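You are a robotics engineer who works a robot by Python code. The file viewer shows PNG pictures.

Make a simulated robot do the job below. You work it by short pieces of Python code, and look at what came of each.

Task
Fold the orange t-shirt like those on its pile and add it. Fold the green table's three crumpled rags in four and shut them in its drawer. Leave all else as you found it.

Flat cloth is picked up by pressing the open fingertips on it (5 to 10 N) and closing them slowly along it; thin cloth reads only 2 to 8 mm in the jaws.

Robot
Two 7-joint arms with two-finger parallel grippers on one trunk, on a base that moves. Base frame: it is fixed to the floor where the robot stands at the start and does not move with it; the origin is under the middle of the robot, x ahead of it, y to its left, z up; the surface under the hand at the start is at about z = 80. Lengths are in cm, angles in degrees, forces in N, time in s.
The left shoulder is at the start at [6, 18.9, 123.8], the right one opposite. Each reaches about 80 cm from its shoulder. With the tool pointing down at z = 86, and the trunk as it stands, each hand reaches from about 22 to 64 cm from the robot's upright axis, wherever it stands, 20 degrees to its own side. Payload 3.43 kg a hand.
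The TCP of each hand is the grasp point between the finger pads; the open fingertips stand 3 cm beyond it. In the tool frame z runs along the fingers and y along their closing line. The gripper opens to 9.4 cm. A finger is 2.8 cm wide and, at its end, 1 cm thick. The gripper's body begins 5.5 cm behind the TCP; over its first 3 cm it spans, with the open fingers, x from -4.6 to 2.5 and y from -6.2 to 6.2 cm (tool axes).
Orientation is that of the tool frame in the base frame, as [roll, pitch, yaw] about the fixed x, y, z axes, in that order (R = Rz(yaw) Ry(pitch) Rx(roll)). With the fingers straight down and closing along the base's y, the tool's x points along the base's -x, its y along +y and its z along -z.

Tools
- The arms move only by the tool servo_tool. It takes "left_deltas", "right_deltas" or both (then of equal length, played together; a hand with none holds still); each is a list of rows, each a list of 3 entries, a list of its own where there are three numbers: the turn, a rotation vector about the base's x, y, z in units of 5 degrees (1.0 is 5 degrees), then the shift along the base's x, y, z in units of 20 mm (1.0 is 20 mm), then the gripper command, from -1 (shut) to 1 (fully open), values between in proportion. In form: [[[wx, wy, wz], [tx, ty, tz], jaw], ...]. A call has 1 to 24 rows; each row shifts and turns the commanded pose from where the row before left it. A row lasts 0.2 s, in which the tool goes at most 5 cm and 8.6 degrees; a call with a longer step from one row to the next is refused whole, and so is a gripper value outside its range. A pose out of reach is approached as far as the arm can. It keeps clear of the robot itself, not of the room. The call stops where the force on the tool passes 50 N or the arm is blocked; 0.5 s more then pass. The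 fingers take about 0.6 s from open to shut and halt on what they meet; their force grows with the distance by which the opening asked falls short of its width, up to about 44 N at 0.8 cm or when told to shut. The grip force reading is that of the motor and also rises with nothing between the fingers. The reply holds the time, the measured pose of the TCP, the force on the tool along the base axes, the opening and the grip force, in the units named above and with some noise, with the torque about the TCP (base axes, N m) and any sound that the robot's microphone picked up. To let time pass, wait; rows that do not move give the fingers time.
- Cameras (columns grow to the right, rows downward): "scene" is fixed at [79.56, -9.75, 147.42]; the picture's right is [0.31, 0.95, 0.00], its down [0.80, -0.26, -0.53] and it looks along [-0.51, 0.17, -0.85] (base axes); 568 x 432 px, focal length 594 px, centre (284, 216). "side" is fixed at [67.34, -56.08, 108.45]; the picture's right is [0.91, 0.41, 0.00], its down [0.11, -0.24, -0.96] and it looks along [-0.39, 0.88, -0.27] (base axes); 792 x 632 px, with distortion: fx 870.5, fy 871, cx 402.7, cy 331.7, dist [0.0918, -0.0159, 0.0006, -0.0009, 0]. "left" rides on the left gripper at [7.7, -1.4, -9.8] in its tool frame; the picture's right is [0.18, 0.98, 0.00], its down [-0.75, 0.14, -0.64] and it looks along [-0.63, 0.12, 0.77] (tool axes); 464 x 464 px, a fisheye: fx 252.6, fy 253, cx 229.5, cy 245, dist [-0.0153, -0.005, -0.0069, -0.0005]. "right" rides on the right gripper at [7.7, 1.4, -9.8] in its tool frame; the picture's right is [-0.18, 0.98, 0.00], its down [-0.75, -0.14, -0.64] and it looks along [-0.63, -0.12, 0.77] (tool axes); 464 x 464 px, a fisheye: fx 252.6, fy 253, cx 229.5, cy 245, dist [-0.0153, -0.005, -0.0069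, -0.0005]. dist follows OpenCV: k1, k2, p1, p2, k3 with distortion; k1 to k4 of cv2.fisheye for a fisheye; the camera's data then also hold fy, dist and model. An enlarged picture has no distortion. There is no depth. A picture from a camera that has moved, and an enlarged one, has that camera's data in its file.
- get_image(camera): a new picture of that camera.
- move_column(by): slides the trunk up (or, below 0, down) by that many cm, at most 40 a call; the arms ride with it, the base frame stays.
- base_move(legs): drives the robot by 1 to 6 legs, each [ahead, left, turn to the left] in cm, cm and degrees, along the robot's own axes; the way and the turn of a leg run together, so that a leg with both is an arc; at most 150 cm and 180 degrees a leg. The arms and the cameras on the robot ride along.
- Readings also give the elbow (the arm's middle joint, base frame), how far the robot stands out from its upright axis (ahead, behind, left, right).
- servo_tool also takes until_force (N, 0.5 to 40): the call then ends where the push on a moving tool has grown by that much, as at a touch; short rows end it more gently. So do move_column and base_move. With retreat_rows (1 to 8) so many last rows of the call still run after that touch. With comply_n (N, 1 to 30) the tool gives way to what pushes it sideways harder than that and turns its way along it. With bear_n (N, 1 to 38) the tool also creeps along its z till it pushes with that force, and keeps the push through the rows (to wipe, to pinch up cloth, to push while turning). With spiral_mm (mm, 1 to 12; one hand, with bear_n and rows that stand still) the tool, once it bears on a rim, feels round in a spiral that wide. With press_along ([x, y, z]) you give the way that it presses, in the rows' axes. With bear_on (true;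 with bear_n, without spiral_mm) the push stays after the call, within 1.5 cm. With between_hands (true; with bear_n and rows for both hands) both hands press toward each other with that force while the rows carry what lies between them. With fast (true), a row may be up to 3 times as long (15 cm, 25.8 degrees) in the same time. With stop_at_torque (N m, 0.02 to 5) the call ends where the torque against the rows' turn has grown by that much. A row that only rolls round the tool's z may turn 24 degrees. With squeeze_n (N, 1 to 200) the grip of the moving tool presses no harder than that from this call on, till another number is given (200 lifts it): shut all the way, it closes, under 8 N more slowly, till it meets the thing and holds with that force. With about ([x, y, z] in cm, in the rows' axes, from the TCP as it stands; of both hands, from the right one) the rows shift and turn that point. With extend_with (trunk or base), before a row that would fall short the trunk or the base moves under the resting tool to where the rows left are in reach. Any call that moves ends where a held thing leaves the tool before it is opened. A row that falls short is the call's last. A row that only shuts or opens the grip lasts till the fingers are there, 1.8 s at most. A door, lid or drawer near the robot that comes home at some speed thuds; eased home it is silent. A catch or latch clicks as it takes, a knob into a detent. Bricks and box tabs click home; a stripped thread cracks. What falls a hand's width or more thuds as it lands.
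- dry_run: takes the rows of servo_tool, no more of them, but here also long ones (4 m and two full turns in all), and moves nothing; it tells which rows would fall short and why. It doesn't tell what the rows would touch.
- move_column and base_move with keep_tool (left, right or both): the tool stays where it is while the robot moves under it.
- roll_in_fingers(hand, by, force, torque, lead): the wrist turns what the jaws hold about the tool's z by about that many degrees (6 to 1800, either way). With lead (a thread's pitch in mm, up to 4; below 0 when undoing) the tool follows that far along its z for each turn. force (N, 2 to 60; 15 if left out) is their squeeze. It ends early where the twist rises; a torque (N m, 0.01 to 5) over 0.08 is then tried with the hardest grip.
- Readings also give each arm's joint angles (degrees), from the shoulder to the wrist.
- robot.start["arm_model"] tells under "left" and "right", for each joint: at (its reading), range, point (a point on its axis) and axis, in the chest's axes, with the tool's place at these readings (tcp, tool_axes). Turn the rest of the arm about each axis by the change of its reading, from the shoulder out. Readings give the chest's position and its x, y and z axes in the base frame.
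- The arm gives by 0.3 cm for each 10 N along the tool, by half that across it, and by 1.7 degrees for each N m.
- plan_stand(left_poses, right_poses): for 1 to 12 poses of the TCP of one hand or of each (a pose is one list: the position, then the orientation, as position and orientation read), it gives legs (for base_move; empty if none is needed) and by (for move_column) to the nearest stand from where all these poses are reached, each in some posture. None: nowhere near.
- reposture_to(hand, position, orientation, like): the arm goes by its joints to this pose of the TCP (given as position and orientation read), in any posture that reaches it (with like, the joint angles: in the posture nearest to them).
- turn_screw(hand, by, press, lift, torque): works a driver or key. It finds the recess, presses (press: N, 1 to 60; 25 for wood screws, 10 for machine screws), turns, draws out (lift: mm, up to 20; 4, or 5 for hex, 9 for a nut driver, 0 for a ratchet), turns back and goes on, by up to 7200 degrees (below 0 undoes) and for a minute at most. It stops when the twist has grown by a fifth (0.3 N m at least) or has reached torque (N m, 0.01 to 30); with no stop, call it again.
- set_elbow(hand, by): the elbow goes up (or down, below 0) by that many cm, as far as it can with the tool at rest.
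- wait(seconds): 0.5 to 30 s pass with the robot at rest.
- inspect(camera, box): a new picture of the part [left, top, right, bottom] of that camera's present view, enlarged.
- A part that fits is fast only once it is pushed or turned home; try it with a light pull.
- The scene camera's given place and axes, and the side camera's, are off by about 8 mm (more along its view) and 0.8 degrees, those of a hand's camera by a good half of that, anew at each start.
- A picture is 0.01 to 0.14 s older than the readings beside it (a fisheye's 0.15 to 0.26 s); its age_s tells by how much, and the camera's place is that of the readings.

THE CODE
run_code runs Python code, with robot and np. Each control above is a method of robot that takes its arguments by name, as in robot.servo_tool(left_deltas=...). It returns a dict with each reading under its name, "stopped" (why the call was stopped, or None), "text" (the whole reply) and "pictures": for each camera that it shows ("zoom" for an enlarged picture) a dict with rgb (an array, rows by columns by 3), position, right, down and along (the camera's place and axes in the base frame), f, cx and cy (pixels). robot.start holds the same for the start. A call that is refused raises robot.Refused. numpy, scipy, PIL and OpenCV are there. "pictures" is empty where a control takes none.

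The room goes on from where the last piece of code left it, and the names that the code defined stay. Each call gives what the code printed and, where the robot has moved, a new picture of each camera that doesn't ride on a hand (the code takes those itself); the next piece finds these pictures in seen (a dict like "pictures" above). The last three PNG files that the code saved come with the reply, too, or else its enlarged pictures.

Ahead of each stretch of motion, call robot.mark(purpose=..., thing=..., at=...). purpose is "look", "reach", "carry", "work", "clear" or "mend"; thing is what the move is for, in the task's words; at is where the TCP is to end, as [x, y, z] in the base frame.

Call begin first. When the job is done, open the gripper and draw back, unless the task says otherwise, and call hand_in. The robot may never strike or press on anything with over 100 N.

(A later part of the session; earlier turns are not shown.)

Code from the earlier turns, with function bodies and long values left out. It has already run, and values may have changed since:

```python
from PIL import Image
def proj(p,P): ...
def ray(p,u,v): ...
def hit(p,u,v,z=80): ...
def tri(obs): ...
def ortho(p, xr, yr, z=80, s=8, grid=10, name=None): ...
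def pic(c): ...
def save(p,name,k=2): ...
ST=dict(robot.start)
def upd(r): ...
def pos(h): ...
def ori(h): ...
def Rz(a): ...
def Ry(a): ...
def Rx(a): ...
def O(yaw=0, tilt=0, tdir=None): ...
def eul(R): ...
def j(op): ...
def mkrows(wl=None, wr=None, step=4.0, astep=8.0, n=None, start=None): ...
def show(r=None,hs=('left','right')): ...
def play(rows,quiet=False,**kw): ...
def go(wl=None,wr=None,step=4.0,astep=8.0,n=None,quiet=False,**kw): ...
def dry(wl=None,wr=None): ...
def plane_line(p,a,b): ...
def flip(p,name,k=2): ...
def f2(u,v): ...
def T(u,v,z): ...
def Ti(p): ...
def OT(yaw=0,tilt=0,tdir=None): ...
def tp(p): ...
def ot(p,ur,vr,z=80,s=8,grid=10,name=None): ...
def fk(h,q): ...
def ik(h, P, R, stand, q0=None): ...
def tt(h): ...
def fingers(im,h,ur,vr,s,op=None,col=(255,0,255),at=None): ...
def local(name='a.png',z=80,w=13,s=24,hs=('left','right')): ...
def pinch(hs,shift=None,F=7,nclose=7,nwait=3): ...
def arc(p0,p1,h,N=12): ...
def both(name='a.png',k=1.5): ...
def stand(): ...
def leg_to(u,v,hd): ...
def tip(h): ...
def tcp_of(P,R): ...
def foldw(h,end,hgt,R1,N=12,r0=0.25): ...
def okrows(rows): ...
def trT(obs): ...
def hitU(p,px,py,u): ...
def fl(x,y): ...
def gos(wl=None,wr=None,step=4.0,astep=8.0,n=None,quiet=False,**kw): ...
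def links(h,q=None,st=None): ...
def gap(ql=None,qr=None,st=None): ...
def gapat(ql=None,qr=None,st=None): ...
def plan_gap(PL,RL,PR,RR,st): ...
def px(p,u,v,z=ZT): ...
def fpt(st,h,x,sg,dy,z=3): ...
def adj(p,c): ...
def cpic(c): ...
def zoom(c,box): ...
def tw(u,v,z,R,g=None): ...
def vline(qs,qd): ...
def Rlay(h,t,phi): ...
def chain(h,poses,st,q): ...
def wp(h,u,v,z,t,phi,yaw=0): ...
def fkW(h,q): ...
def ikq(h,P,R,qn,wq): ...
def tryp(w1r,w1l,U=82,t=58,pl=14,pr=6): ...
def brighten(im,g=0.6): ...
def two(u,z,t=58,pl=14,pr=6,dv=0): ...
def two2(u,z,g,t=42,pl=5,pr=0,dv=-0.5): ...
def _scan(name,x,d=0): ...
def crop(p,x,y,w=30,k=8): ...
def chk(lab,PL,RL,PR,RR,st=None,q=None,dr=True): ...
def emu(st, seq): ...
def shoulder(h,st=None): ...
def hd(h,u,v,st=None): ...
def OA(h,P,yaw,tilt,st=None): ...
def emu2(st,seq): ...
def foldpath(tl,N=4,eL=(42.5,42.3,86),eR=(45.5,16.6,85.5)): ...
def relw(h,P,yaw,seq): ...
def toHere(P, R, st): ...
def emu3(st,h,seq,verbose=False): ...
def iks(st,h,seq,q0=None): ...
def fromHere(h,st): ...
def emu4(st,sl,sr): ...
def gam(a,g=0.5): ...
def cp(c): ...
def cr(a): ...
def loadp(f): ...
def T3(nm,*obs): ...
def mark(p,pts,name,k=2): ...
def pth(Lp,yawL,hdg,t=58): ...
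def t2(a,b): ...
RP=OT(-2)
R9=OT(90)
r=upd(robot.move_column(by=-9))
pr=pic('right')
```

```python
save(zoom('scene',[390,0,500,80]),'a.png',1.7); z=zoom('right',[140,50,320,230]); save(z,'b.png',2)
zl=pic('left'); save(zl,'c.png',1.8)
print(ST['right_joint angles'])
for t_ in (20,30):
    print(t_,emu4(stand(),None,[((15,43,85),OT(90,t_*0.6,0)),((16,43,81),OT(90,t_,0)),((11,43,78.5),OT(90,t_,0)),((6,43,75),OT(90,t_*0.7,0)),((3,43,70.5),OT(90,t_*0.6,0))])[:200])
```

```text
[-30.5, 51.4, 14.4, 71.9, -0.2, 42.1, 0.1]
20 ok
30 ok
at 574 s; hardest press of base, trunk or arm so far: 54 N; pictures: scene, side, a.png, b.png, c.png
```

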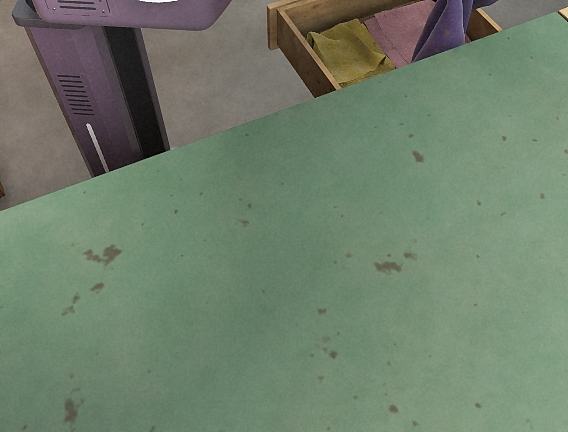

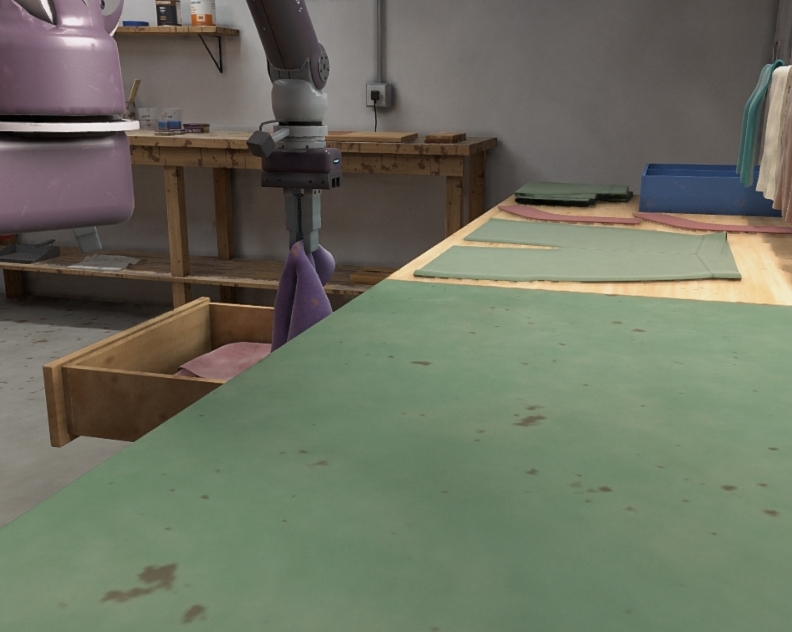

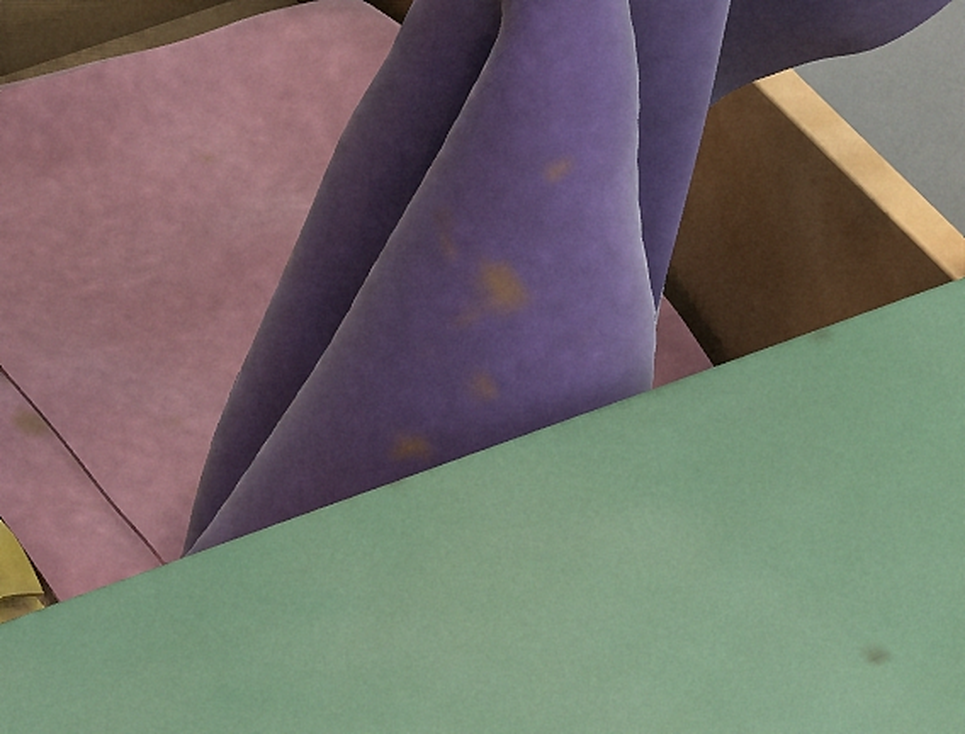

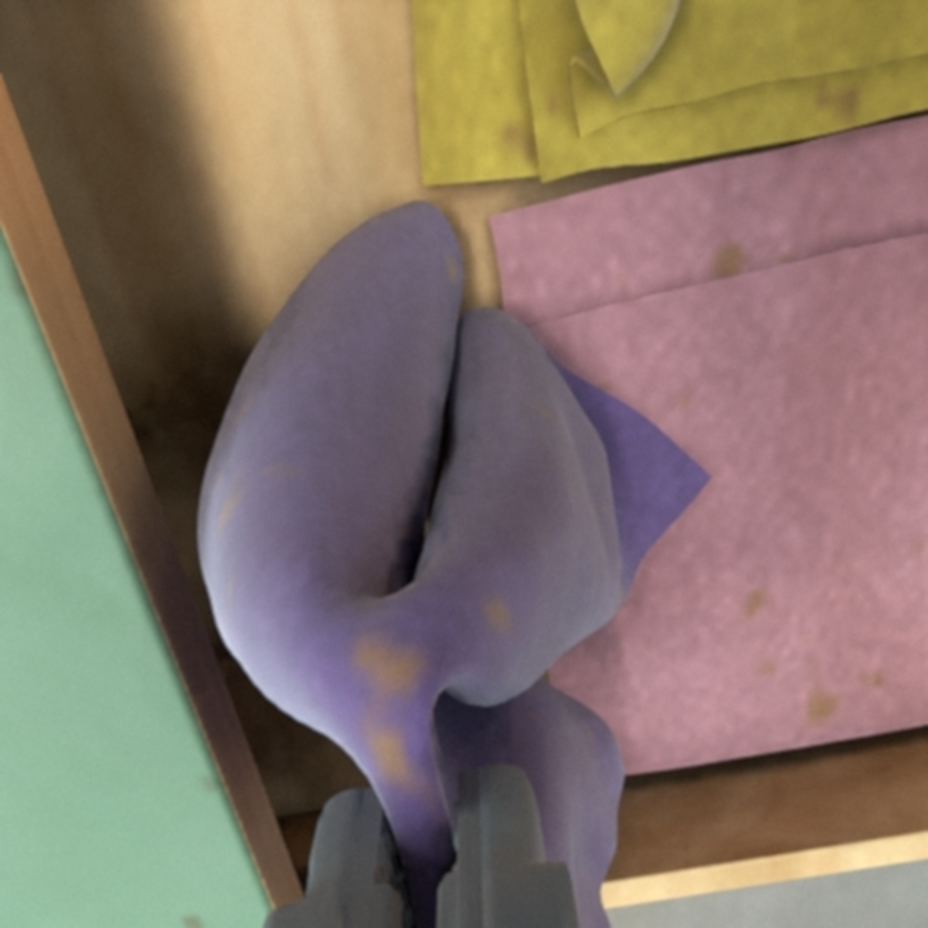

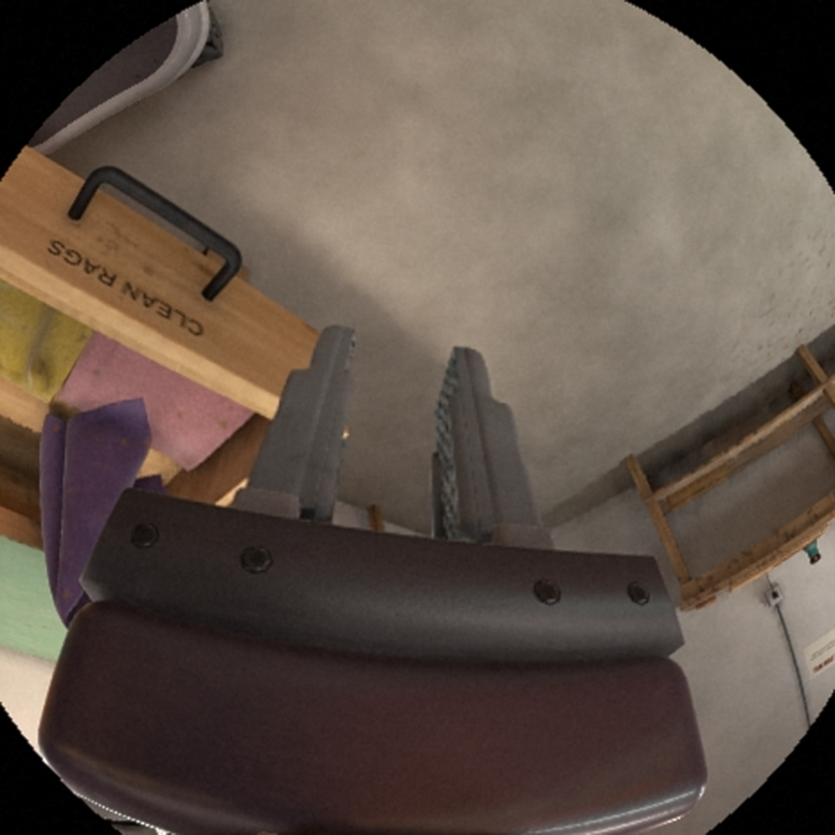

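```python
X,e=tri([(z,710/2,477/2),(zl,142/1.8,400/1.8)]); print('corner',Ti(X).round(1),e,np.linalg.norm(X-tip('right')))
X,e=tri([(z,425/2,203/2),(zl,50/1.8,412/1.8)]); print('lobe',Ti(X).round(1),e,np.linalg.norm(X-tip('right')))
X,e=tri([(z,490/2,310/2),(zl,68/1.8,418/1.8)]); print('lobe2',Ti(X).round(1),e,np.linalg.norm(X-tip('right')))
zz=zoom('left',[5,200,135,360]); zz['rgb']=gam(zz['rgb'],0.65); save(zz,'a.png',2.4)
save(zoom('side',[255,220,365,360]),'b.png',1.4)
```

```text
corner [ 6.7 42.6 68.9] [0.24114218403559212, 0.24114218403558677] 20.268282263210494
lobe [13.9 34.9 68.7] [0.08007957195694308, 0.08007957195694551] 20.49623595501355
lobe2 [12.6 37.1 69.4] [0.3743778686162306, 0.37437786861623307] 19.126240649068315
at 574 s; hardest press of base, trunk or arm so far: 54 N; pictures: a.png, b.png
```

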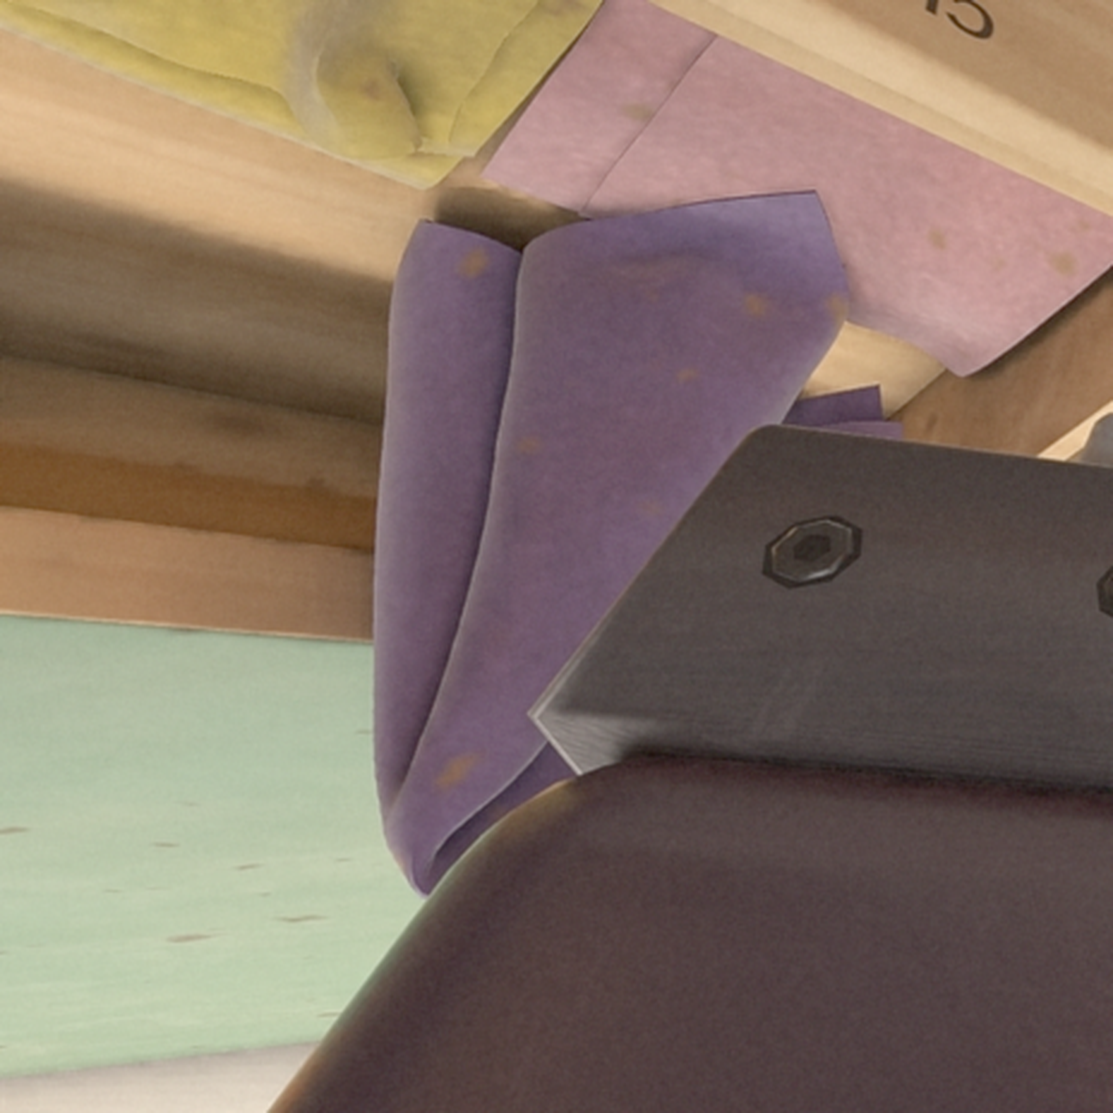

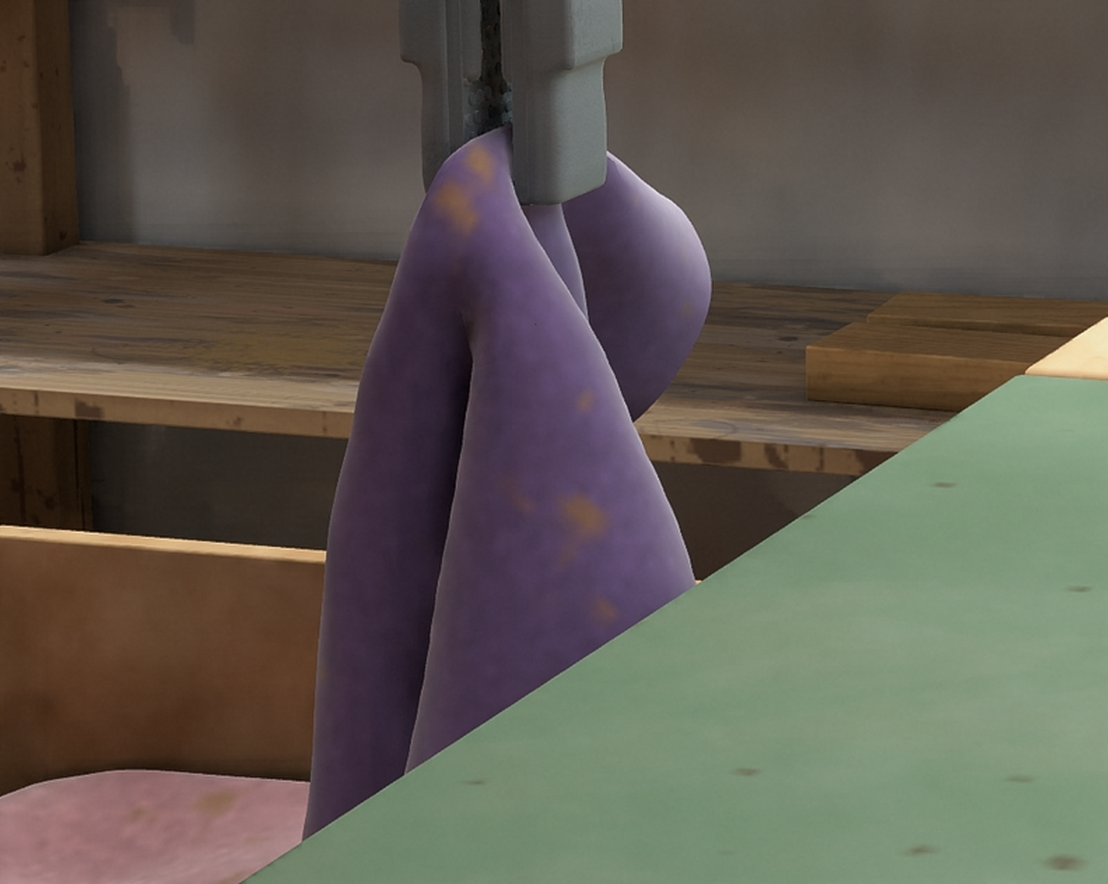

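```python
robot.mark(purpose='mend',thing='purple rag, fallen open',at=T(55,-2,111).tolist())
r=upd(robot.move_column(by=21)); show(r); print(Ti(tip('right')))
save(zoom('scene',[290,0,490,110]),'a.png',1.7); both('c.png')
```

```text
left [-24.1  39.1 109.7] [ 165.   12. -134.] F [-1.0, -0.9, 0.0] op 3.0 g 0.0
right [  8.8  44.5 111.4] [-180.    0.  -82.] F [-0.2, -0.1, -0.4] op 0.96 g 44.2
stopped: None | t 577.1 base [-4.43, -2.71, 67.0] chest z 136.3
[ 14.52845186  42.97198024 108.43000457]
at 578 s; hardest press of base, trunk or arm so far: 54 N; pictures: scene, side, a.png, c.png
```

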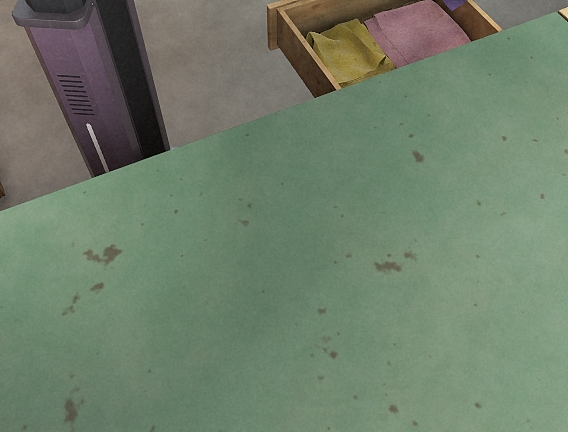

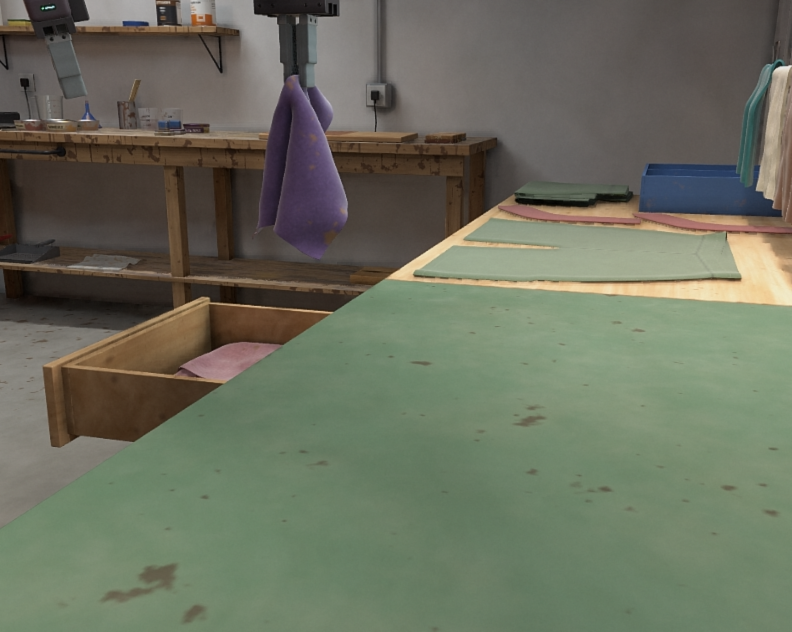

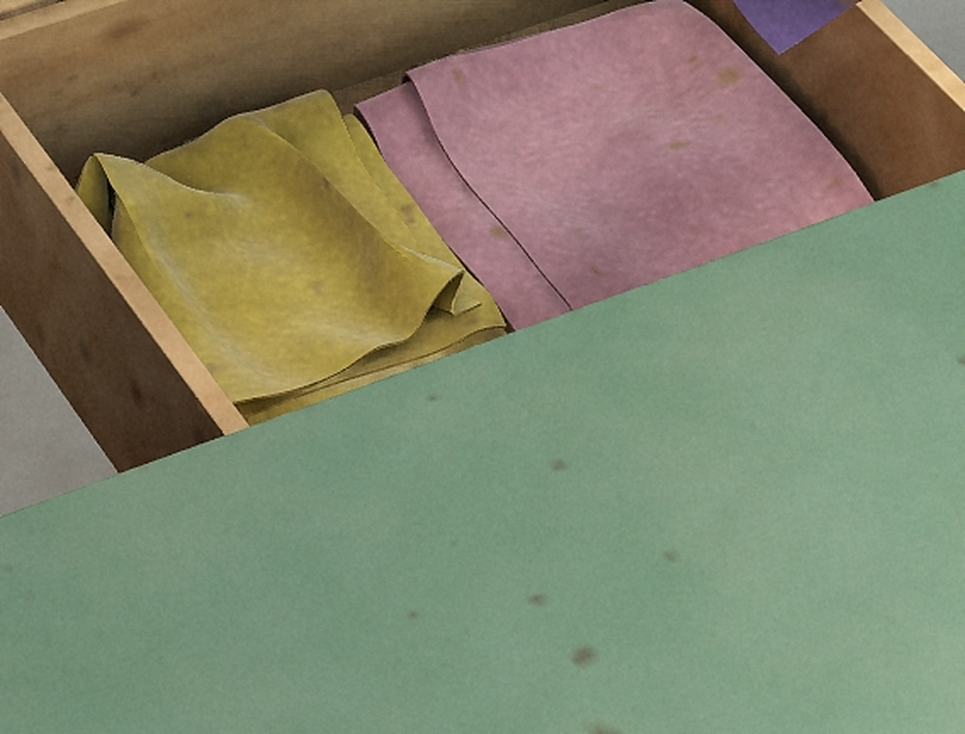

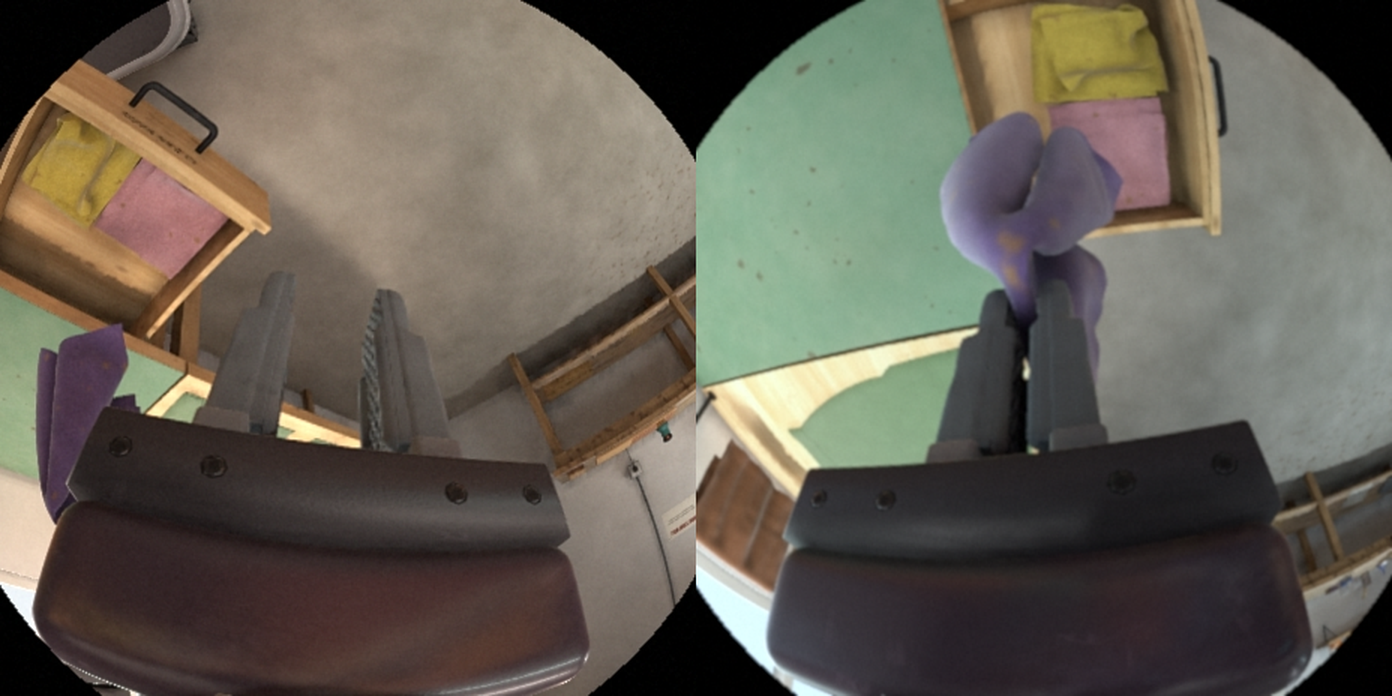

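```python
import time
show(); print(stand(), Ti(tip('right')), Ti(tip('left')))
print(ST.get('left_joints'), [k for k in ST])
save(pic('scene'),'a.png',2); save(pic('side'),'b.png',1.4); both('c.png')
```

```text
left [-24.1  39.1 109.7] [ 165.   12. -134.] F [-1.0, -0.9, 0.0] op 3.0 g 0.0
right [  8.8  44.5 111.4] [-180.    0.  -82.] F [-0.2, -0.1, -0.4] op 0.96 g 44.2
[ -4.74582672  -2.10858454  59.5        136.3       ] [ 14.52845186  42.97198024 108.43000457] [-18.80169411  42.8954292  106.90303348]
None ['stopped', 'text', 'time', 'left_position', 'left_orientation', 'left_ft_force', 'left_torque', 'left_opening', 'left_grasp_force', 'left_joint angles', 'left_elbow', 'right_position', 'right_orientation', 'right_ft_force', 'right_torque', 'right_opening', 'right_grasp_force', 'right_joint angles', 'right_elbow', 'trunk travel left (down, up)', 'robot x, y, heading', 'stands out', 'chest position', 'chest axes', 'pictures', 'arm_model', "left joints allow a turn about the tool's z of", "right joints allow a turn about the tool's z of", 'left_mean force', 'right_mean force', 'right hand out of reach, approached as far as the arm can', 'the left upper arm leant on something, up to 55 N', 'hardest press of base, trunk or arm so far', 'stops so far', 'stopped in row 7 (left hand)', 'stopped in row 1 (left hand)', 'stopped in row 10 (right hand)', 'right_still pressing with', 'stopped in row 6 (left hand)', 'stopped in row 12 (left hand)', 'cut short']
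at 578 s; hardest press of base, trunk or arm so far: 54 N; pictures: a.png, b.png, c.png
```

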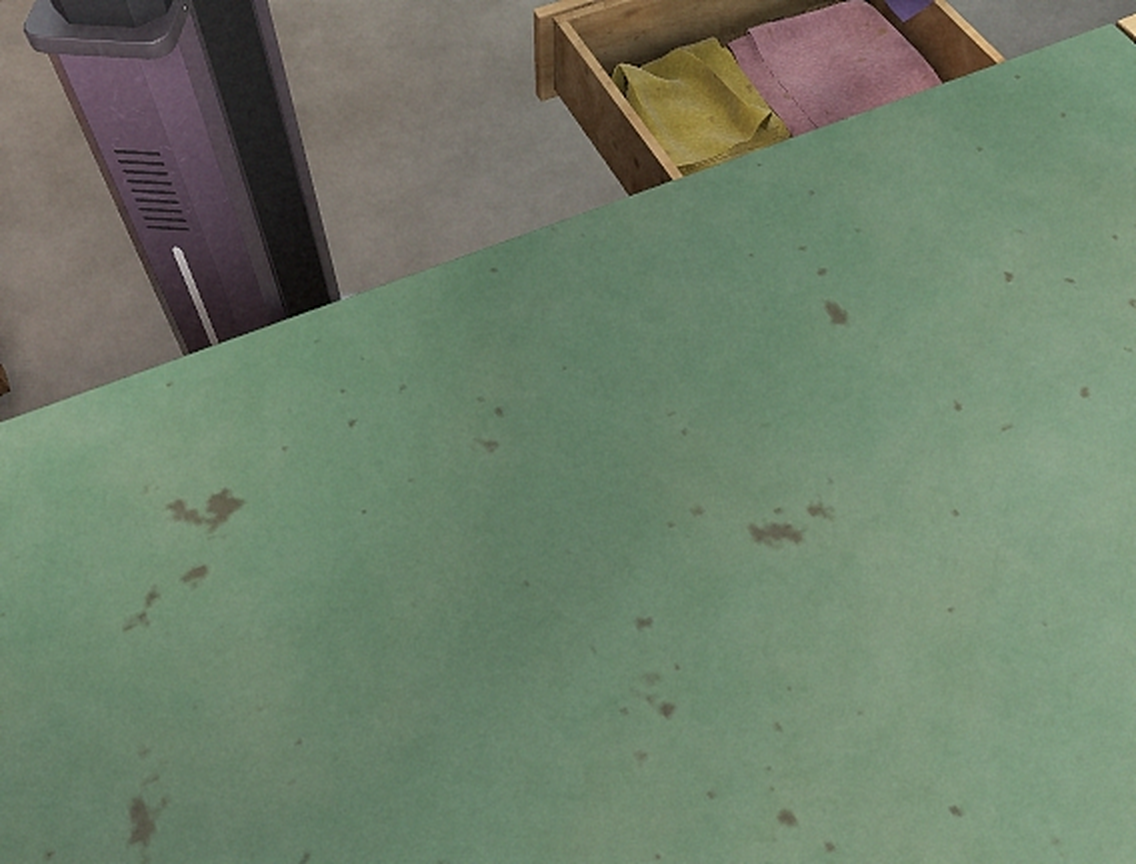

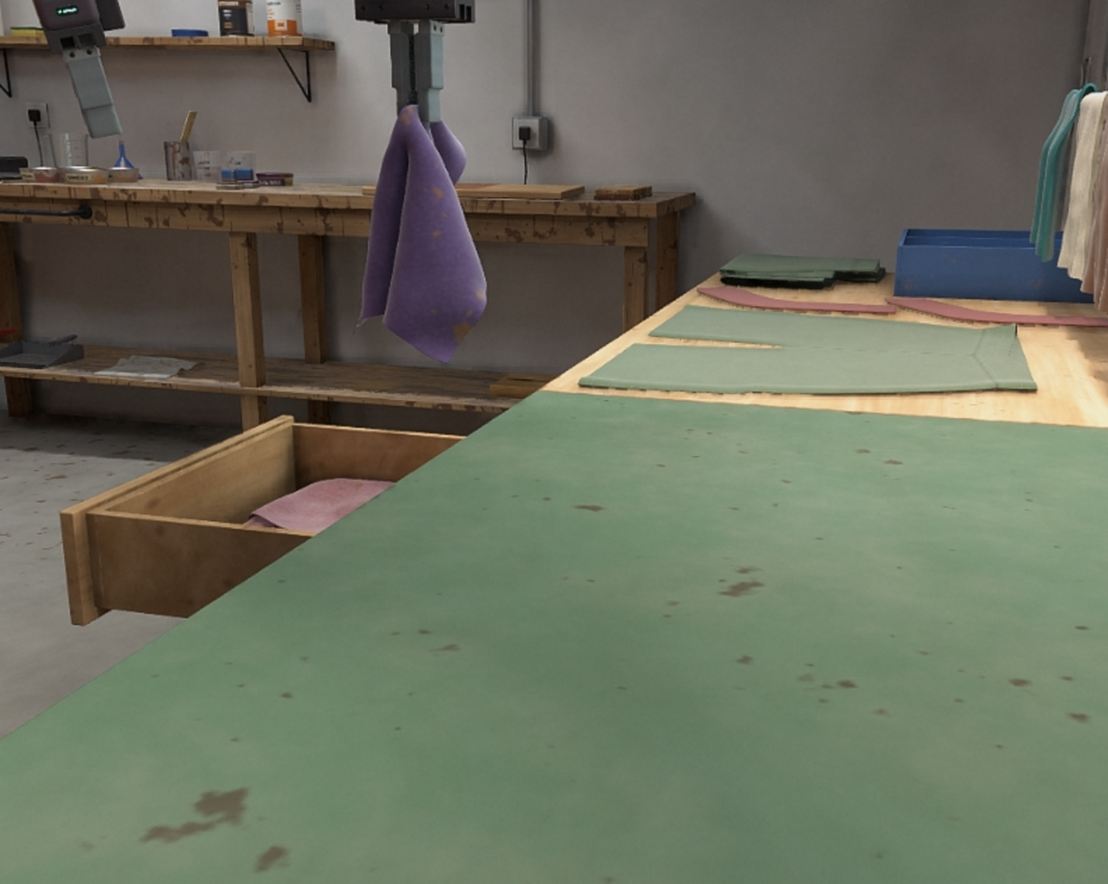

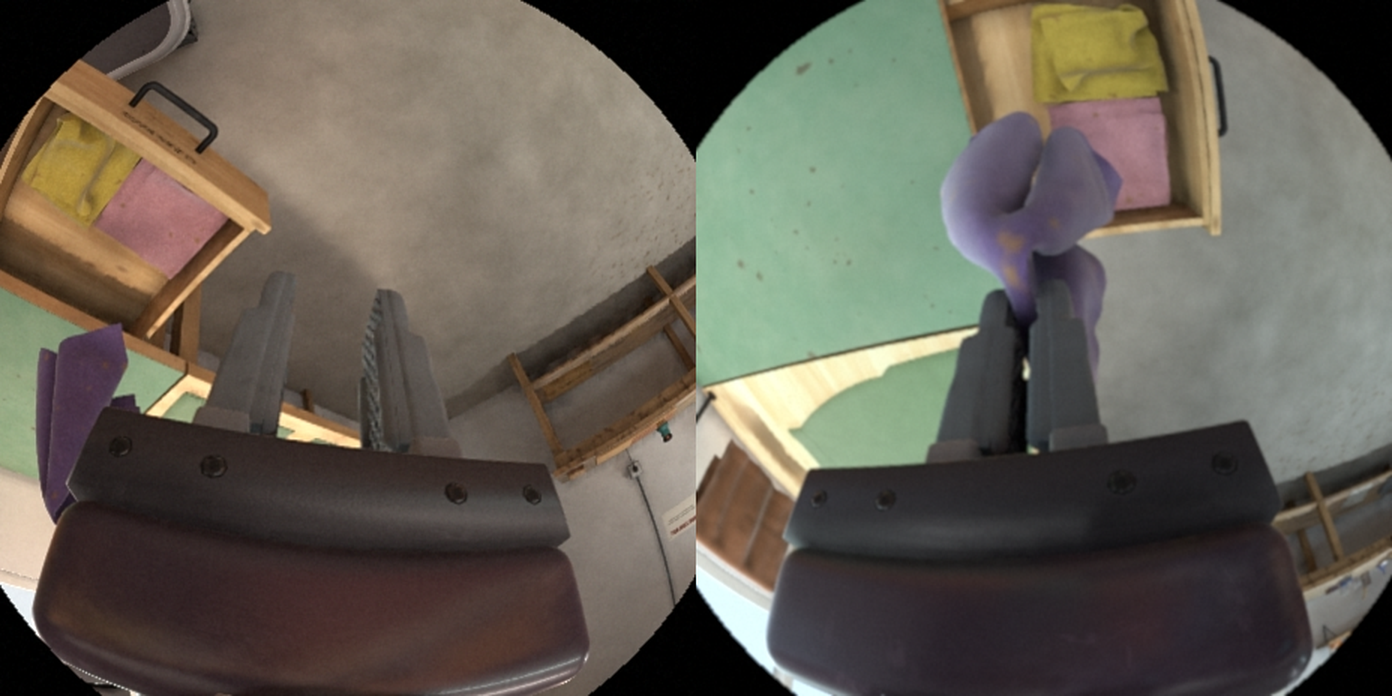

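```python
P,R=fromHere('right',(7,-8,0,136.3)); print(P)
robot.mark(purpose='mend',thing='purple rag',at=np.round(tcp_of(T(*P),R),1).tolist())
r=upd(robot.base_move(legs=[leg_to(7,-8,0)])); show(r); print(stand(),Ti(tip('right')),Ti(tip('left')))
save(cp('scene'),'a.png',2); save(cp('side'),'b.png',1.4); both('c.png')
```

```text
[ 55.62516498  -1.72716442 108.43000457]
left [ 33.3  31.6 109.8] [165.  12. 167.] F [-1.4, 0.1, -0.1] op 3.0 g 0.1
right [ 55.    6.3 111.4] [-180.    0. -141.] F [-0.3, 0.1, -0.3] op 0.93 g 43.5
stopped: None | t 581.3 base [8.16, -6.64, 8.4] chest z 136.29
[  7.22349615  -7.64828761   0.9        136.29      ] [ 55.33989473  -0.89504356 108.45000457] [ 37.96596538  27.53607076 106.92303348]
at 583 s; hardest press of base, trunk or arm so far: 54 N; pictures: scene, side, a.png, b.png, c.png
```

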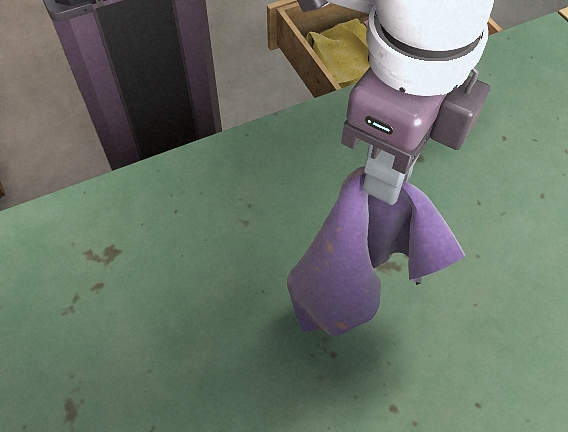

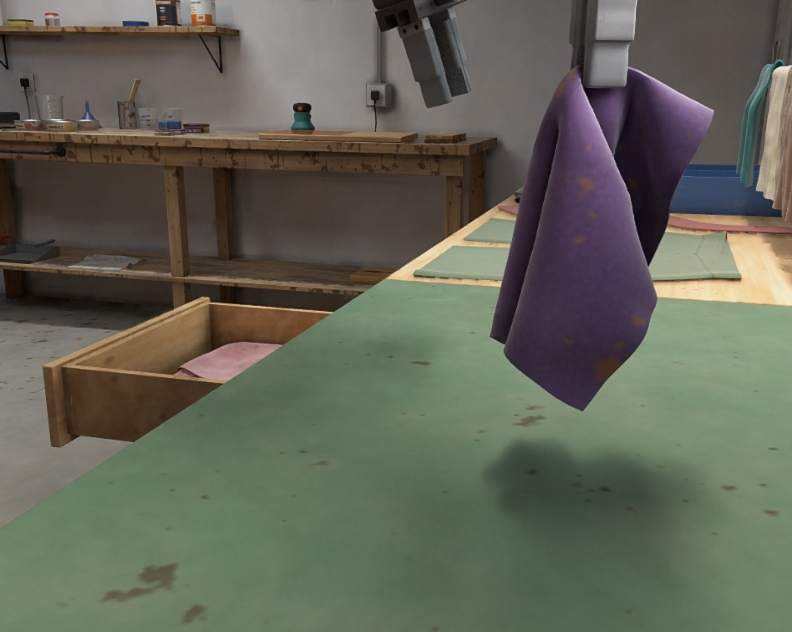

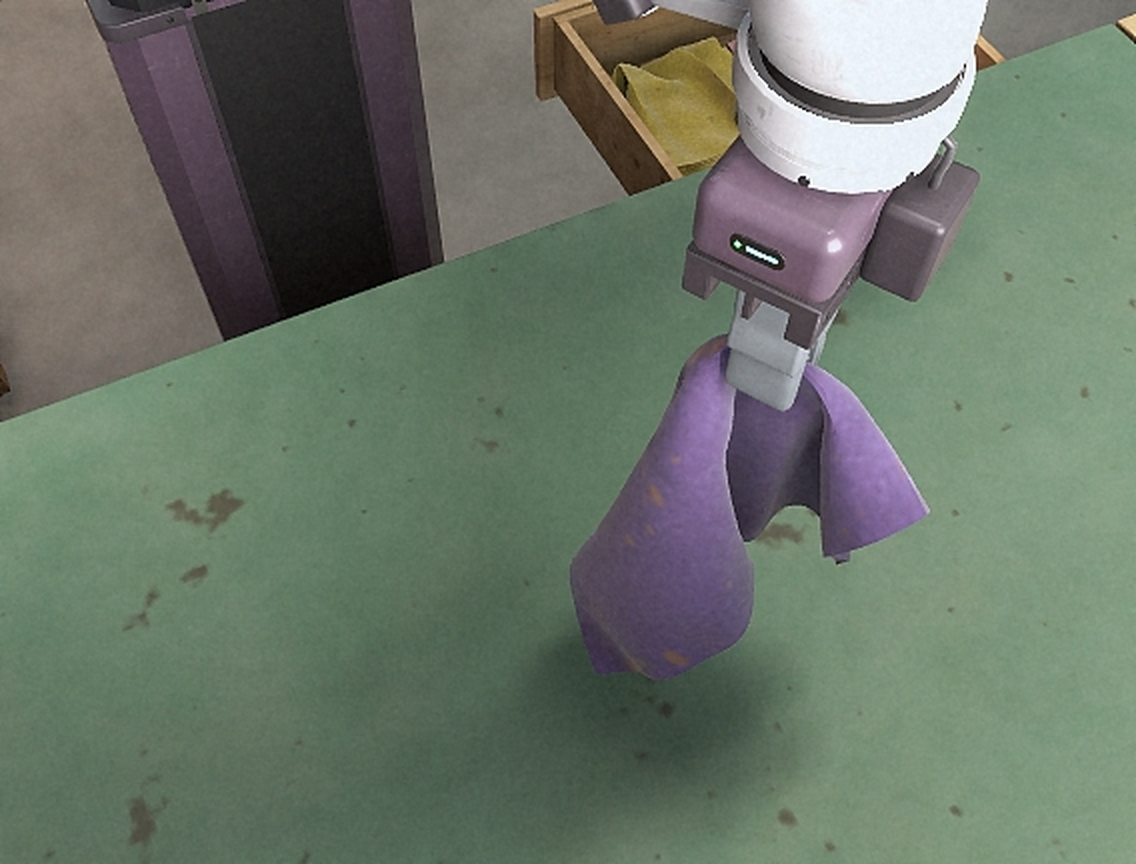

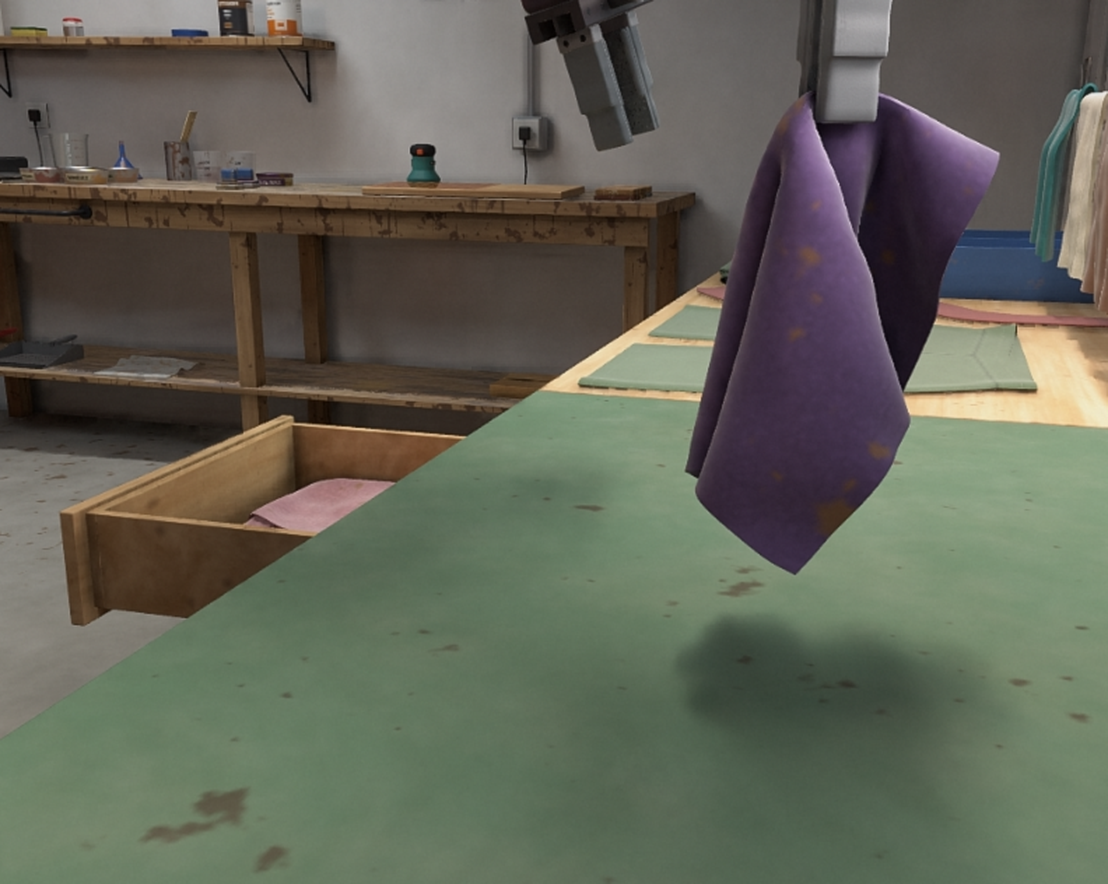

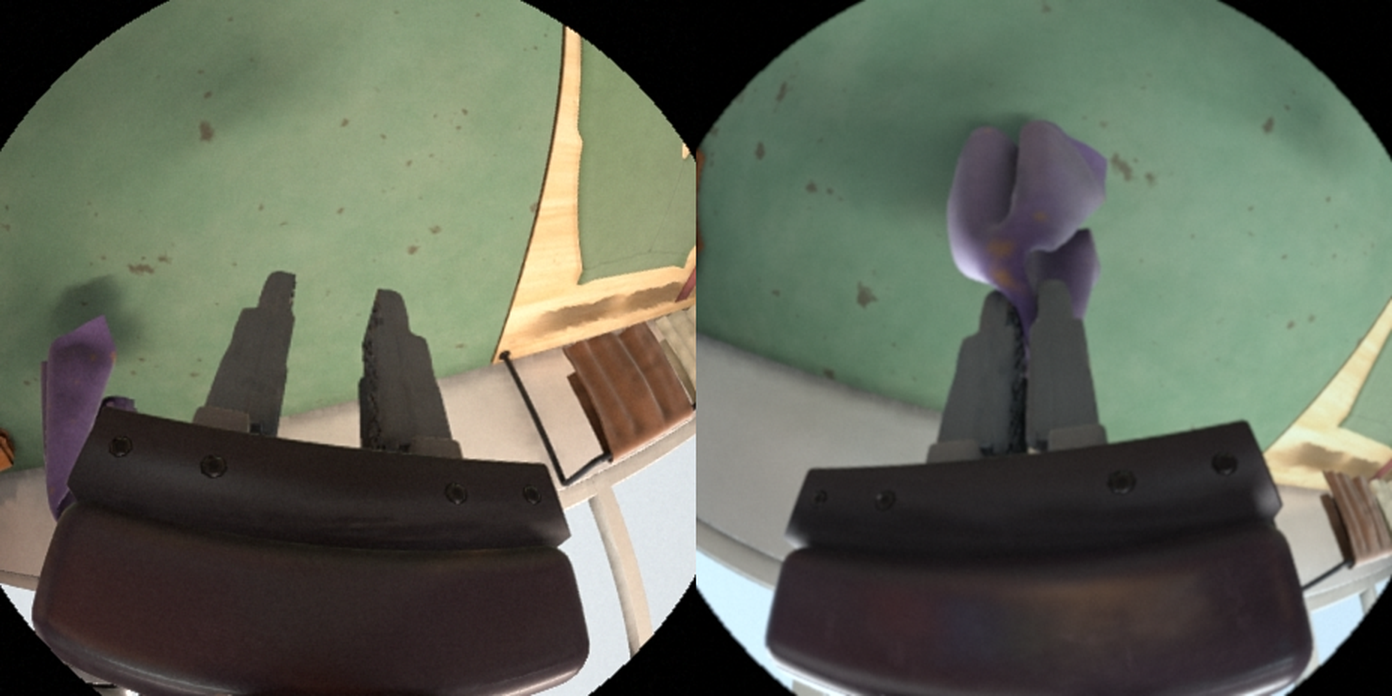

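```python
zs=zoom('scene',[270,150,480,350]); zd=zoom('side',[420,40,790,430]); zl=zoom('left',[0,190,160,370])
for p,n in((zs,'a.png'),(zd,'b.png'),(zl,'c.png')):
    print(p['rgb'].shape); Image.fromarray(gam(p['rgb']) if False else p['rgb']).save(n)
print(ST['left_joint angles'],ST['right_joint angles'])
```

```text
(432, 568, 3)
(632, 792, 3)
(464, 464, 3)
[32.1, 14.6, 46.5, 121.1, -1.1, -21.9, -51.0] [-30.4, 51.5, 13.5, 72.7, -0.2, 42.1, 0.1]
at 585 s; hardest press of base, trunk or arm so far: 54 N; pictures: a.png, b.png, c.png
```

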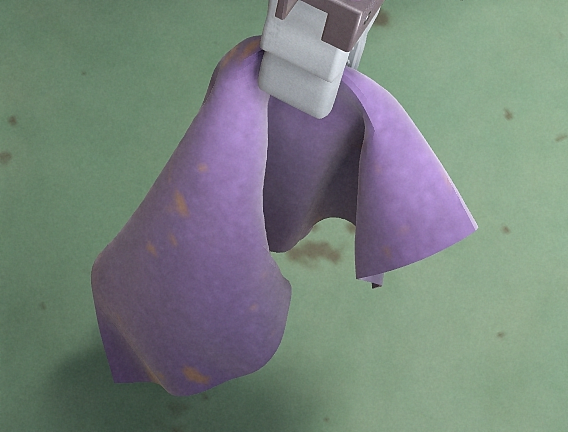

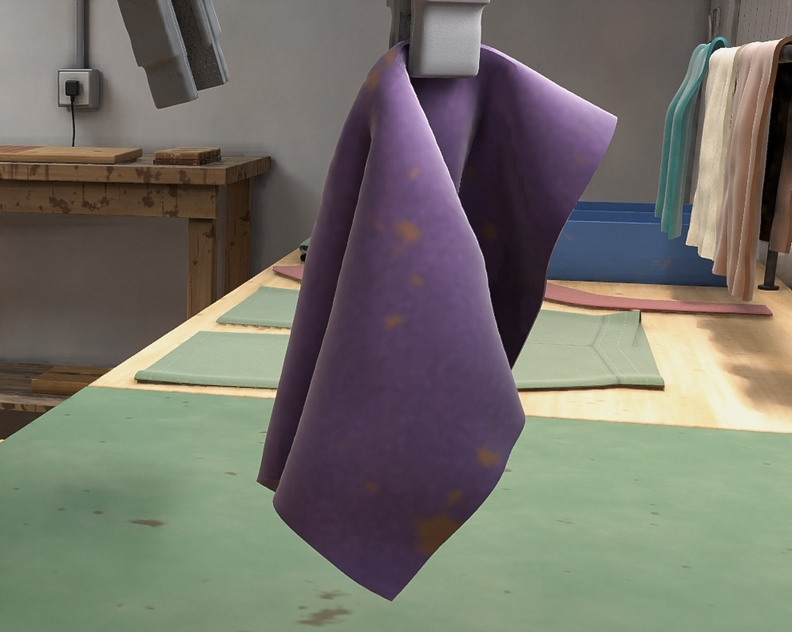

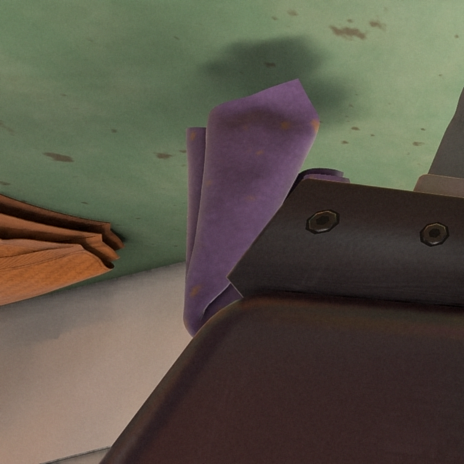

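```python
X,e=tri([(zs,113,382),(zd,391,600)]); print('A',Ti(X).round(1),np.round(e,2)); PA=X
X,e=tri([(zs,477,228),(zd,617,118)]); print('midCD',Ti(X).round(1),np.round(e,2))
zr=zoom('right',[150,60,310,220])
Image.fromarray(gam(zr['rgb'],0.7)).resize((928,928),Image.LANCZOS).save('a.png')
zl2=zoom('left',[20,200,110,290]); Image.fromarray(gam(zl2['rgb'],0.6)).resize((928,928),Image.LANCZOS).save('b.png')
for z in (83,84,85,86,87): print(z,Ti(hit(zl,297,80,z)).round(1))
zs2=zoom('scene',[290,230,440,345]); Image.fromarray(gam(zs2['rgb'],0.7)).resize((1136,864),Image.LANCZOS).save('c.png')
```

```text
A [55.5 -8.8 87.2] [0.06 0.06]
midCD [ 63.    2.5 106.5] [0.16 0.16]
83 [52.9 -0.2 83. ]
84 [52.1  0.6 84. ]
85 [51.4  1.4 85. ]
86 [50.6  2.2 86. ]
87 [49.8  3.  87. ]
at 585 s; hardest press of base, trunk or arm so far: 54 N; pictures: a.png, b.png, c.png
```

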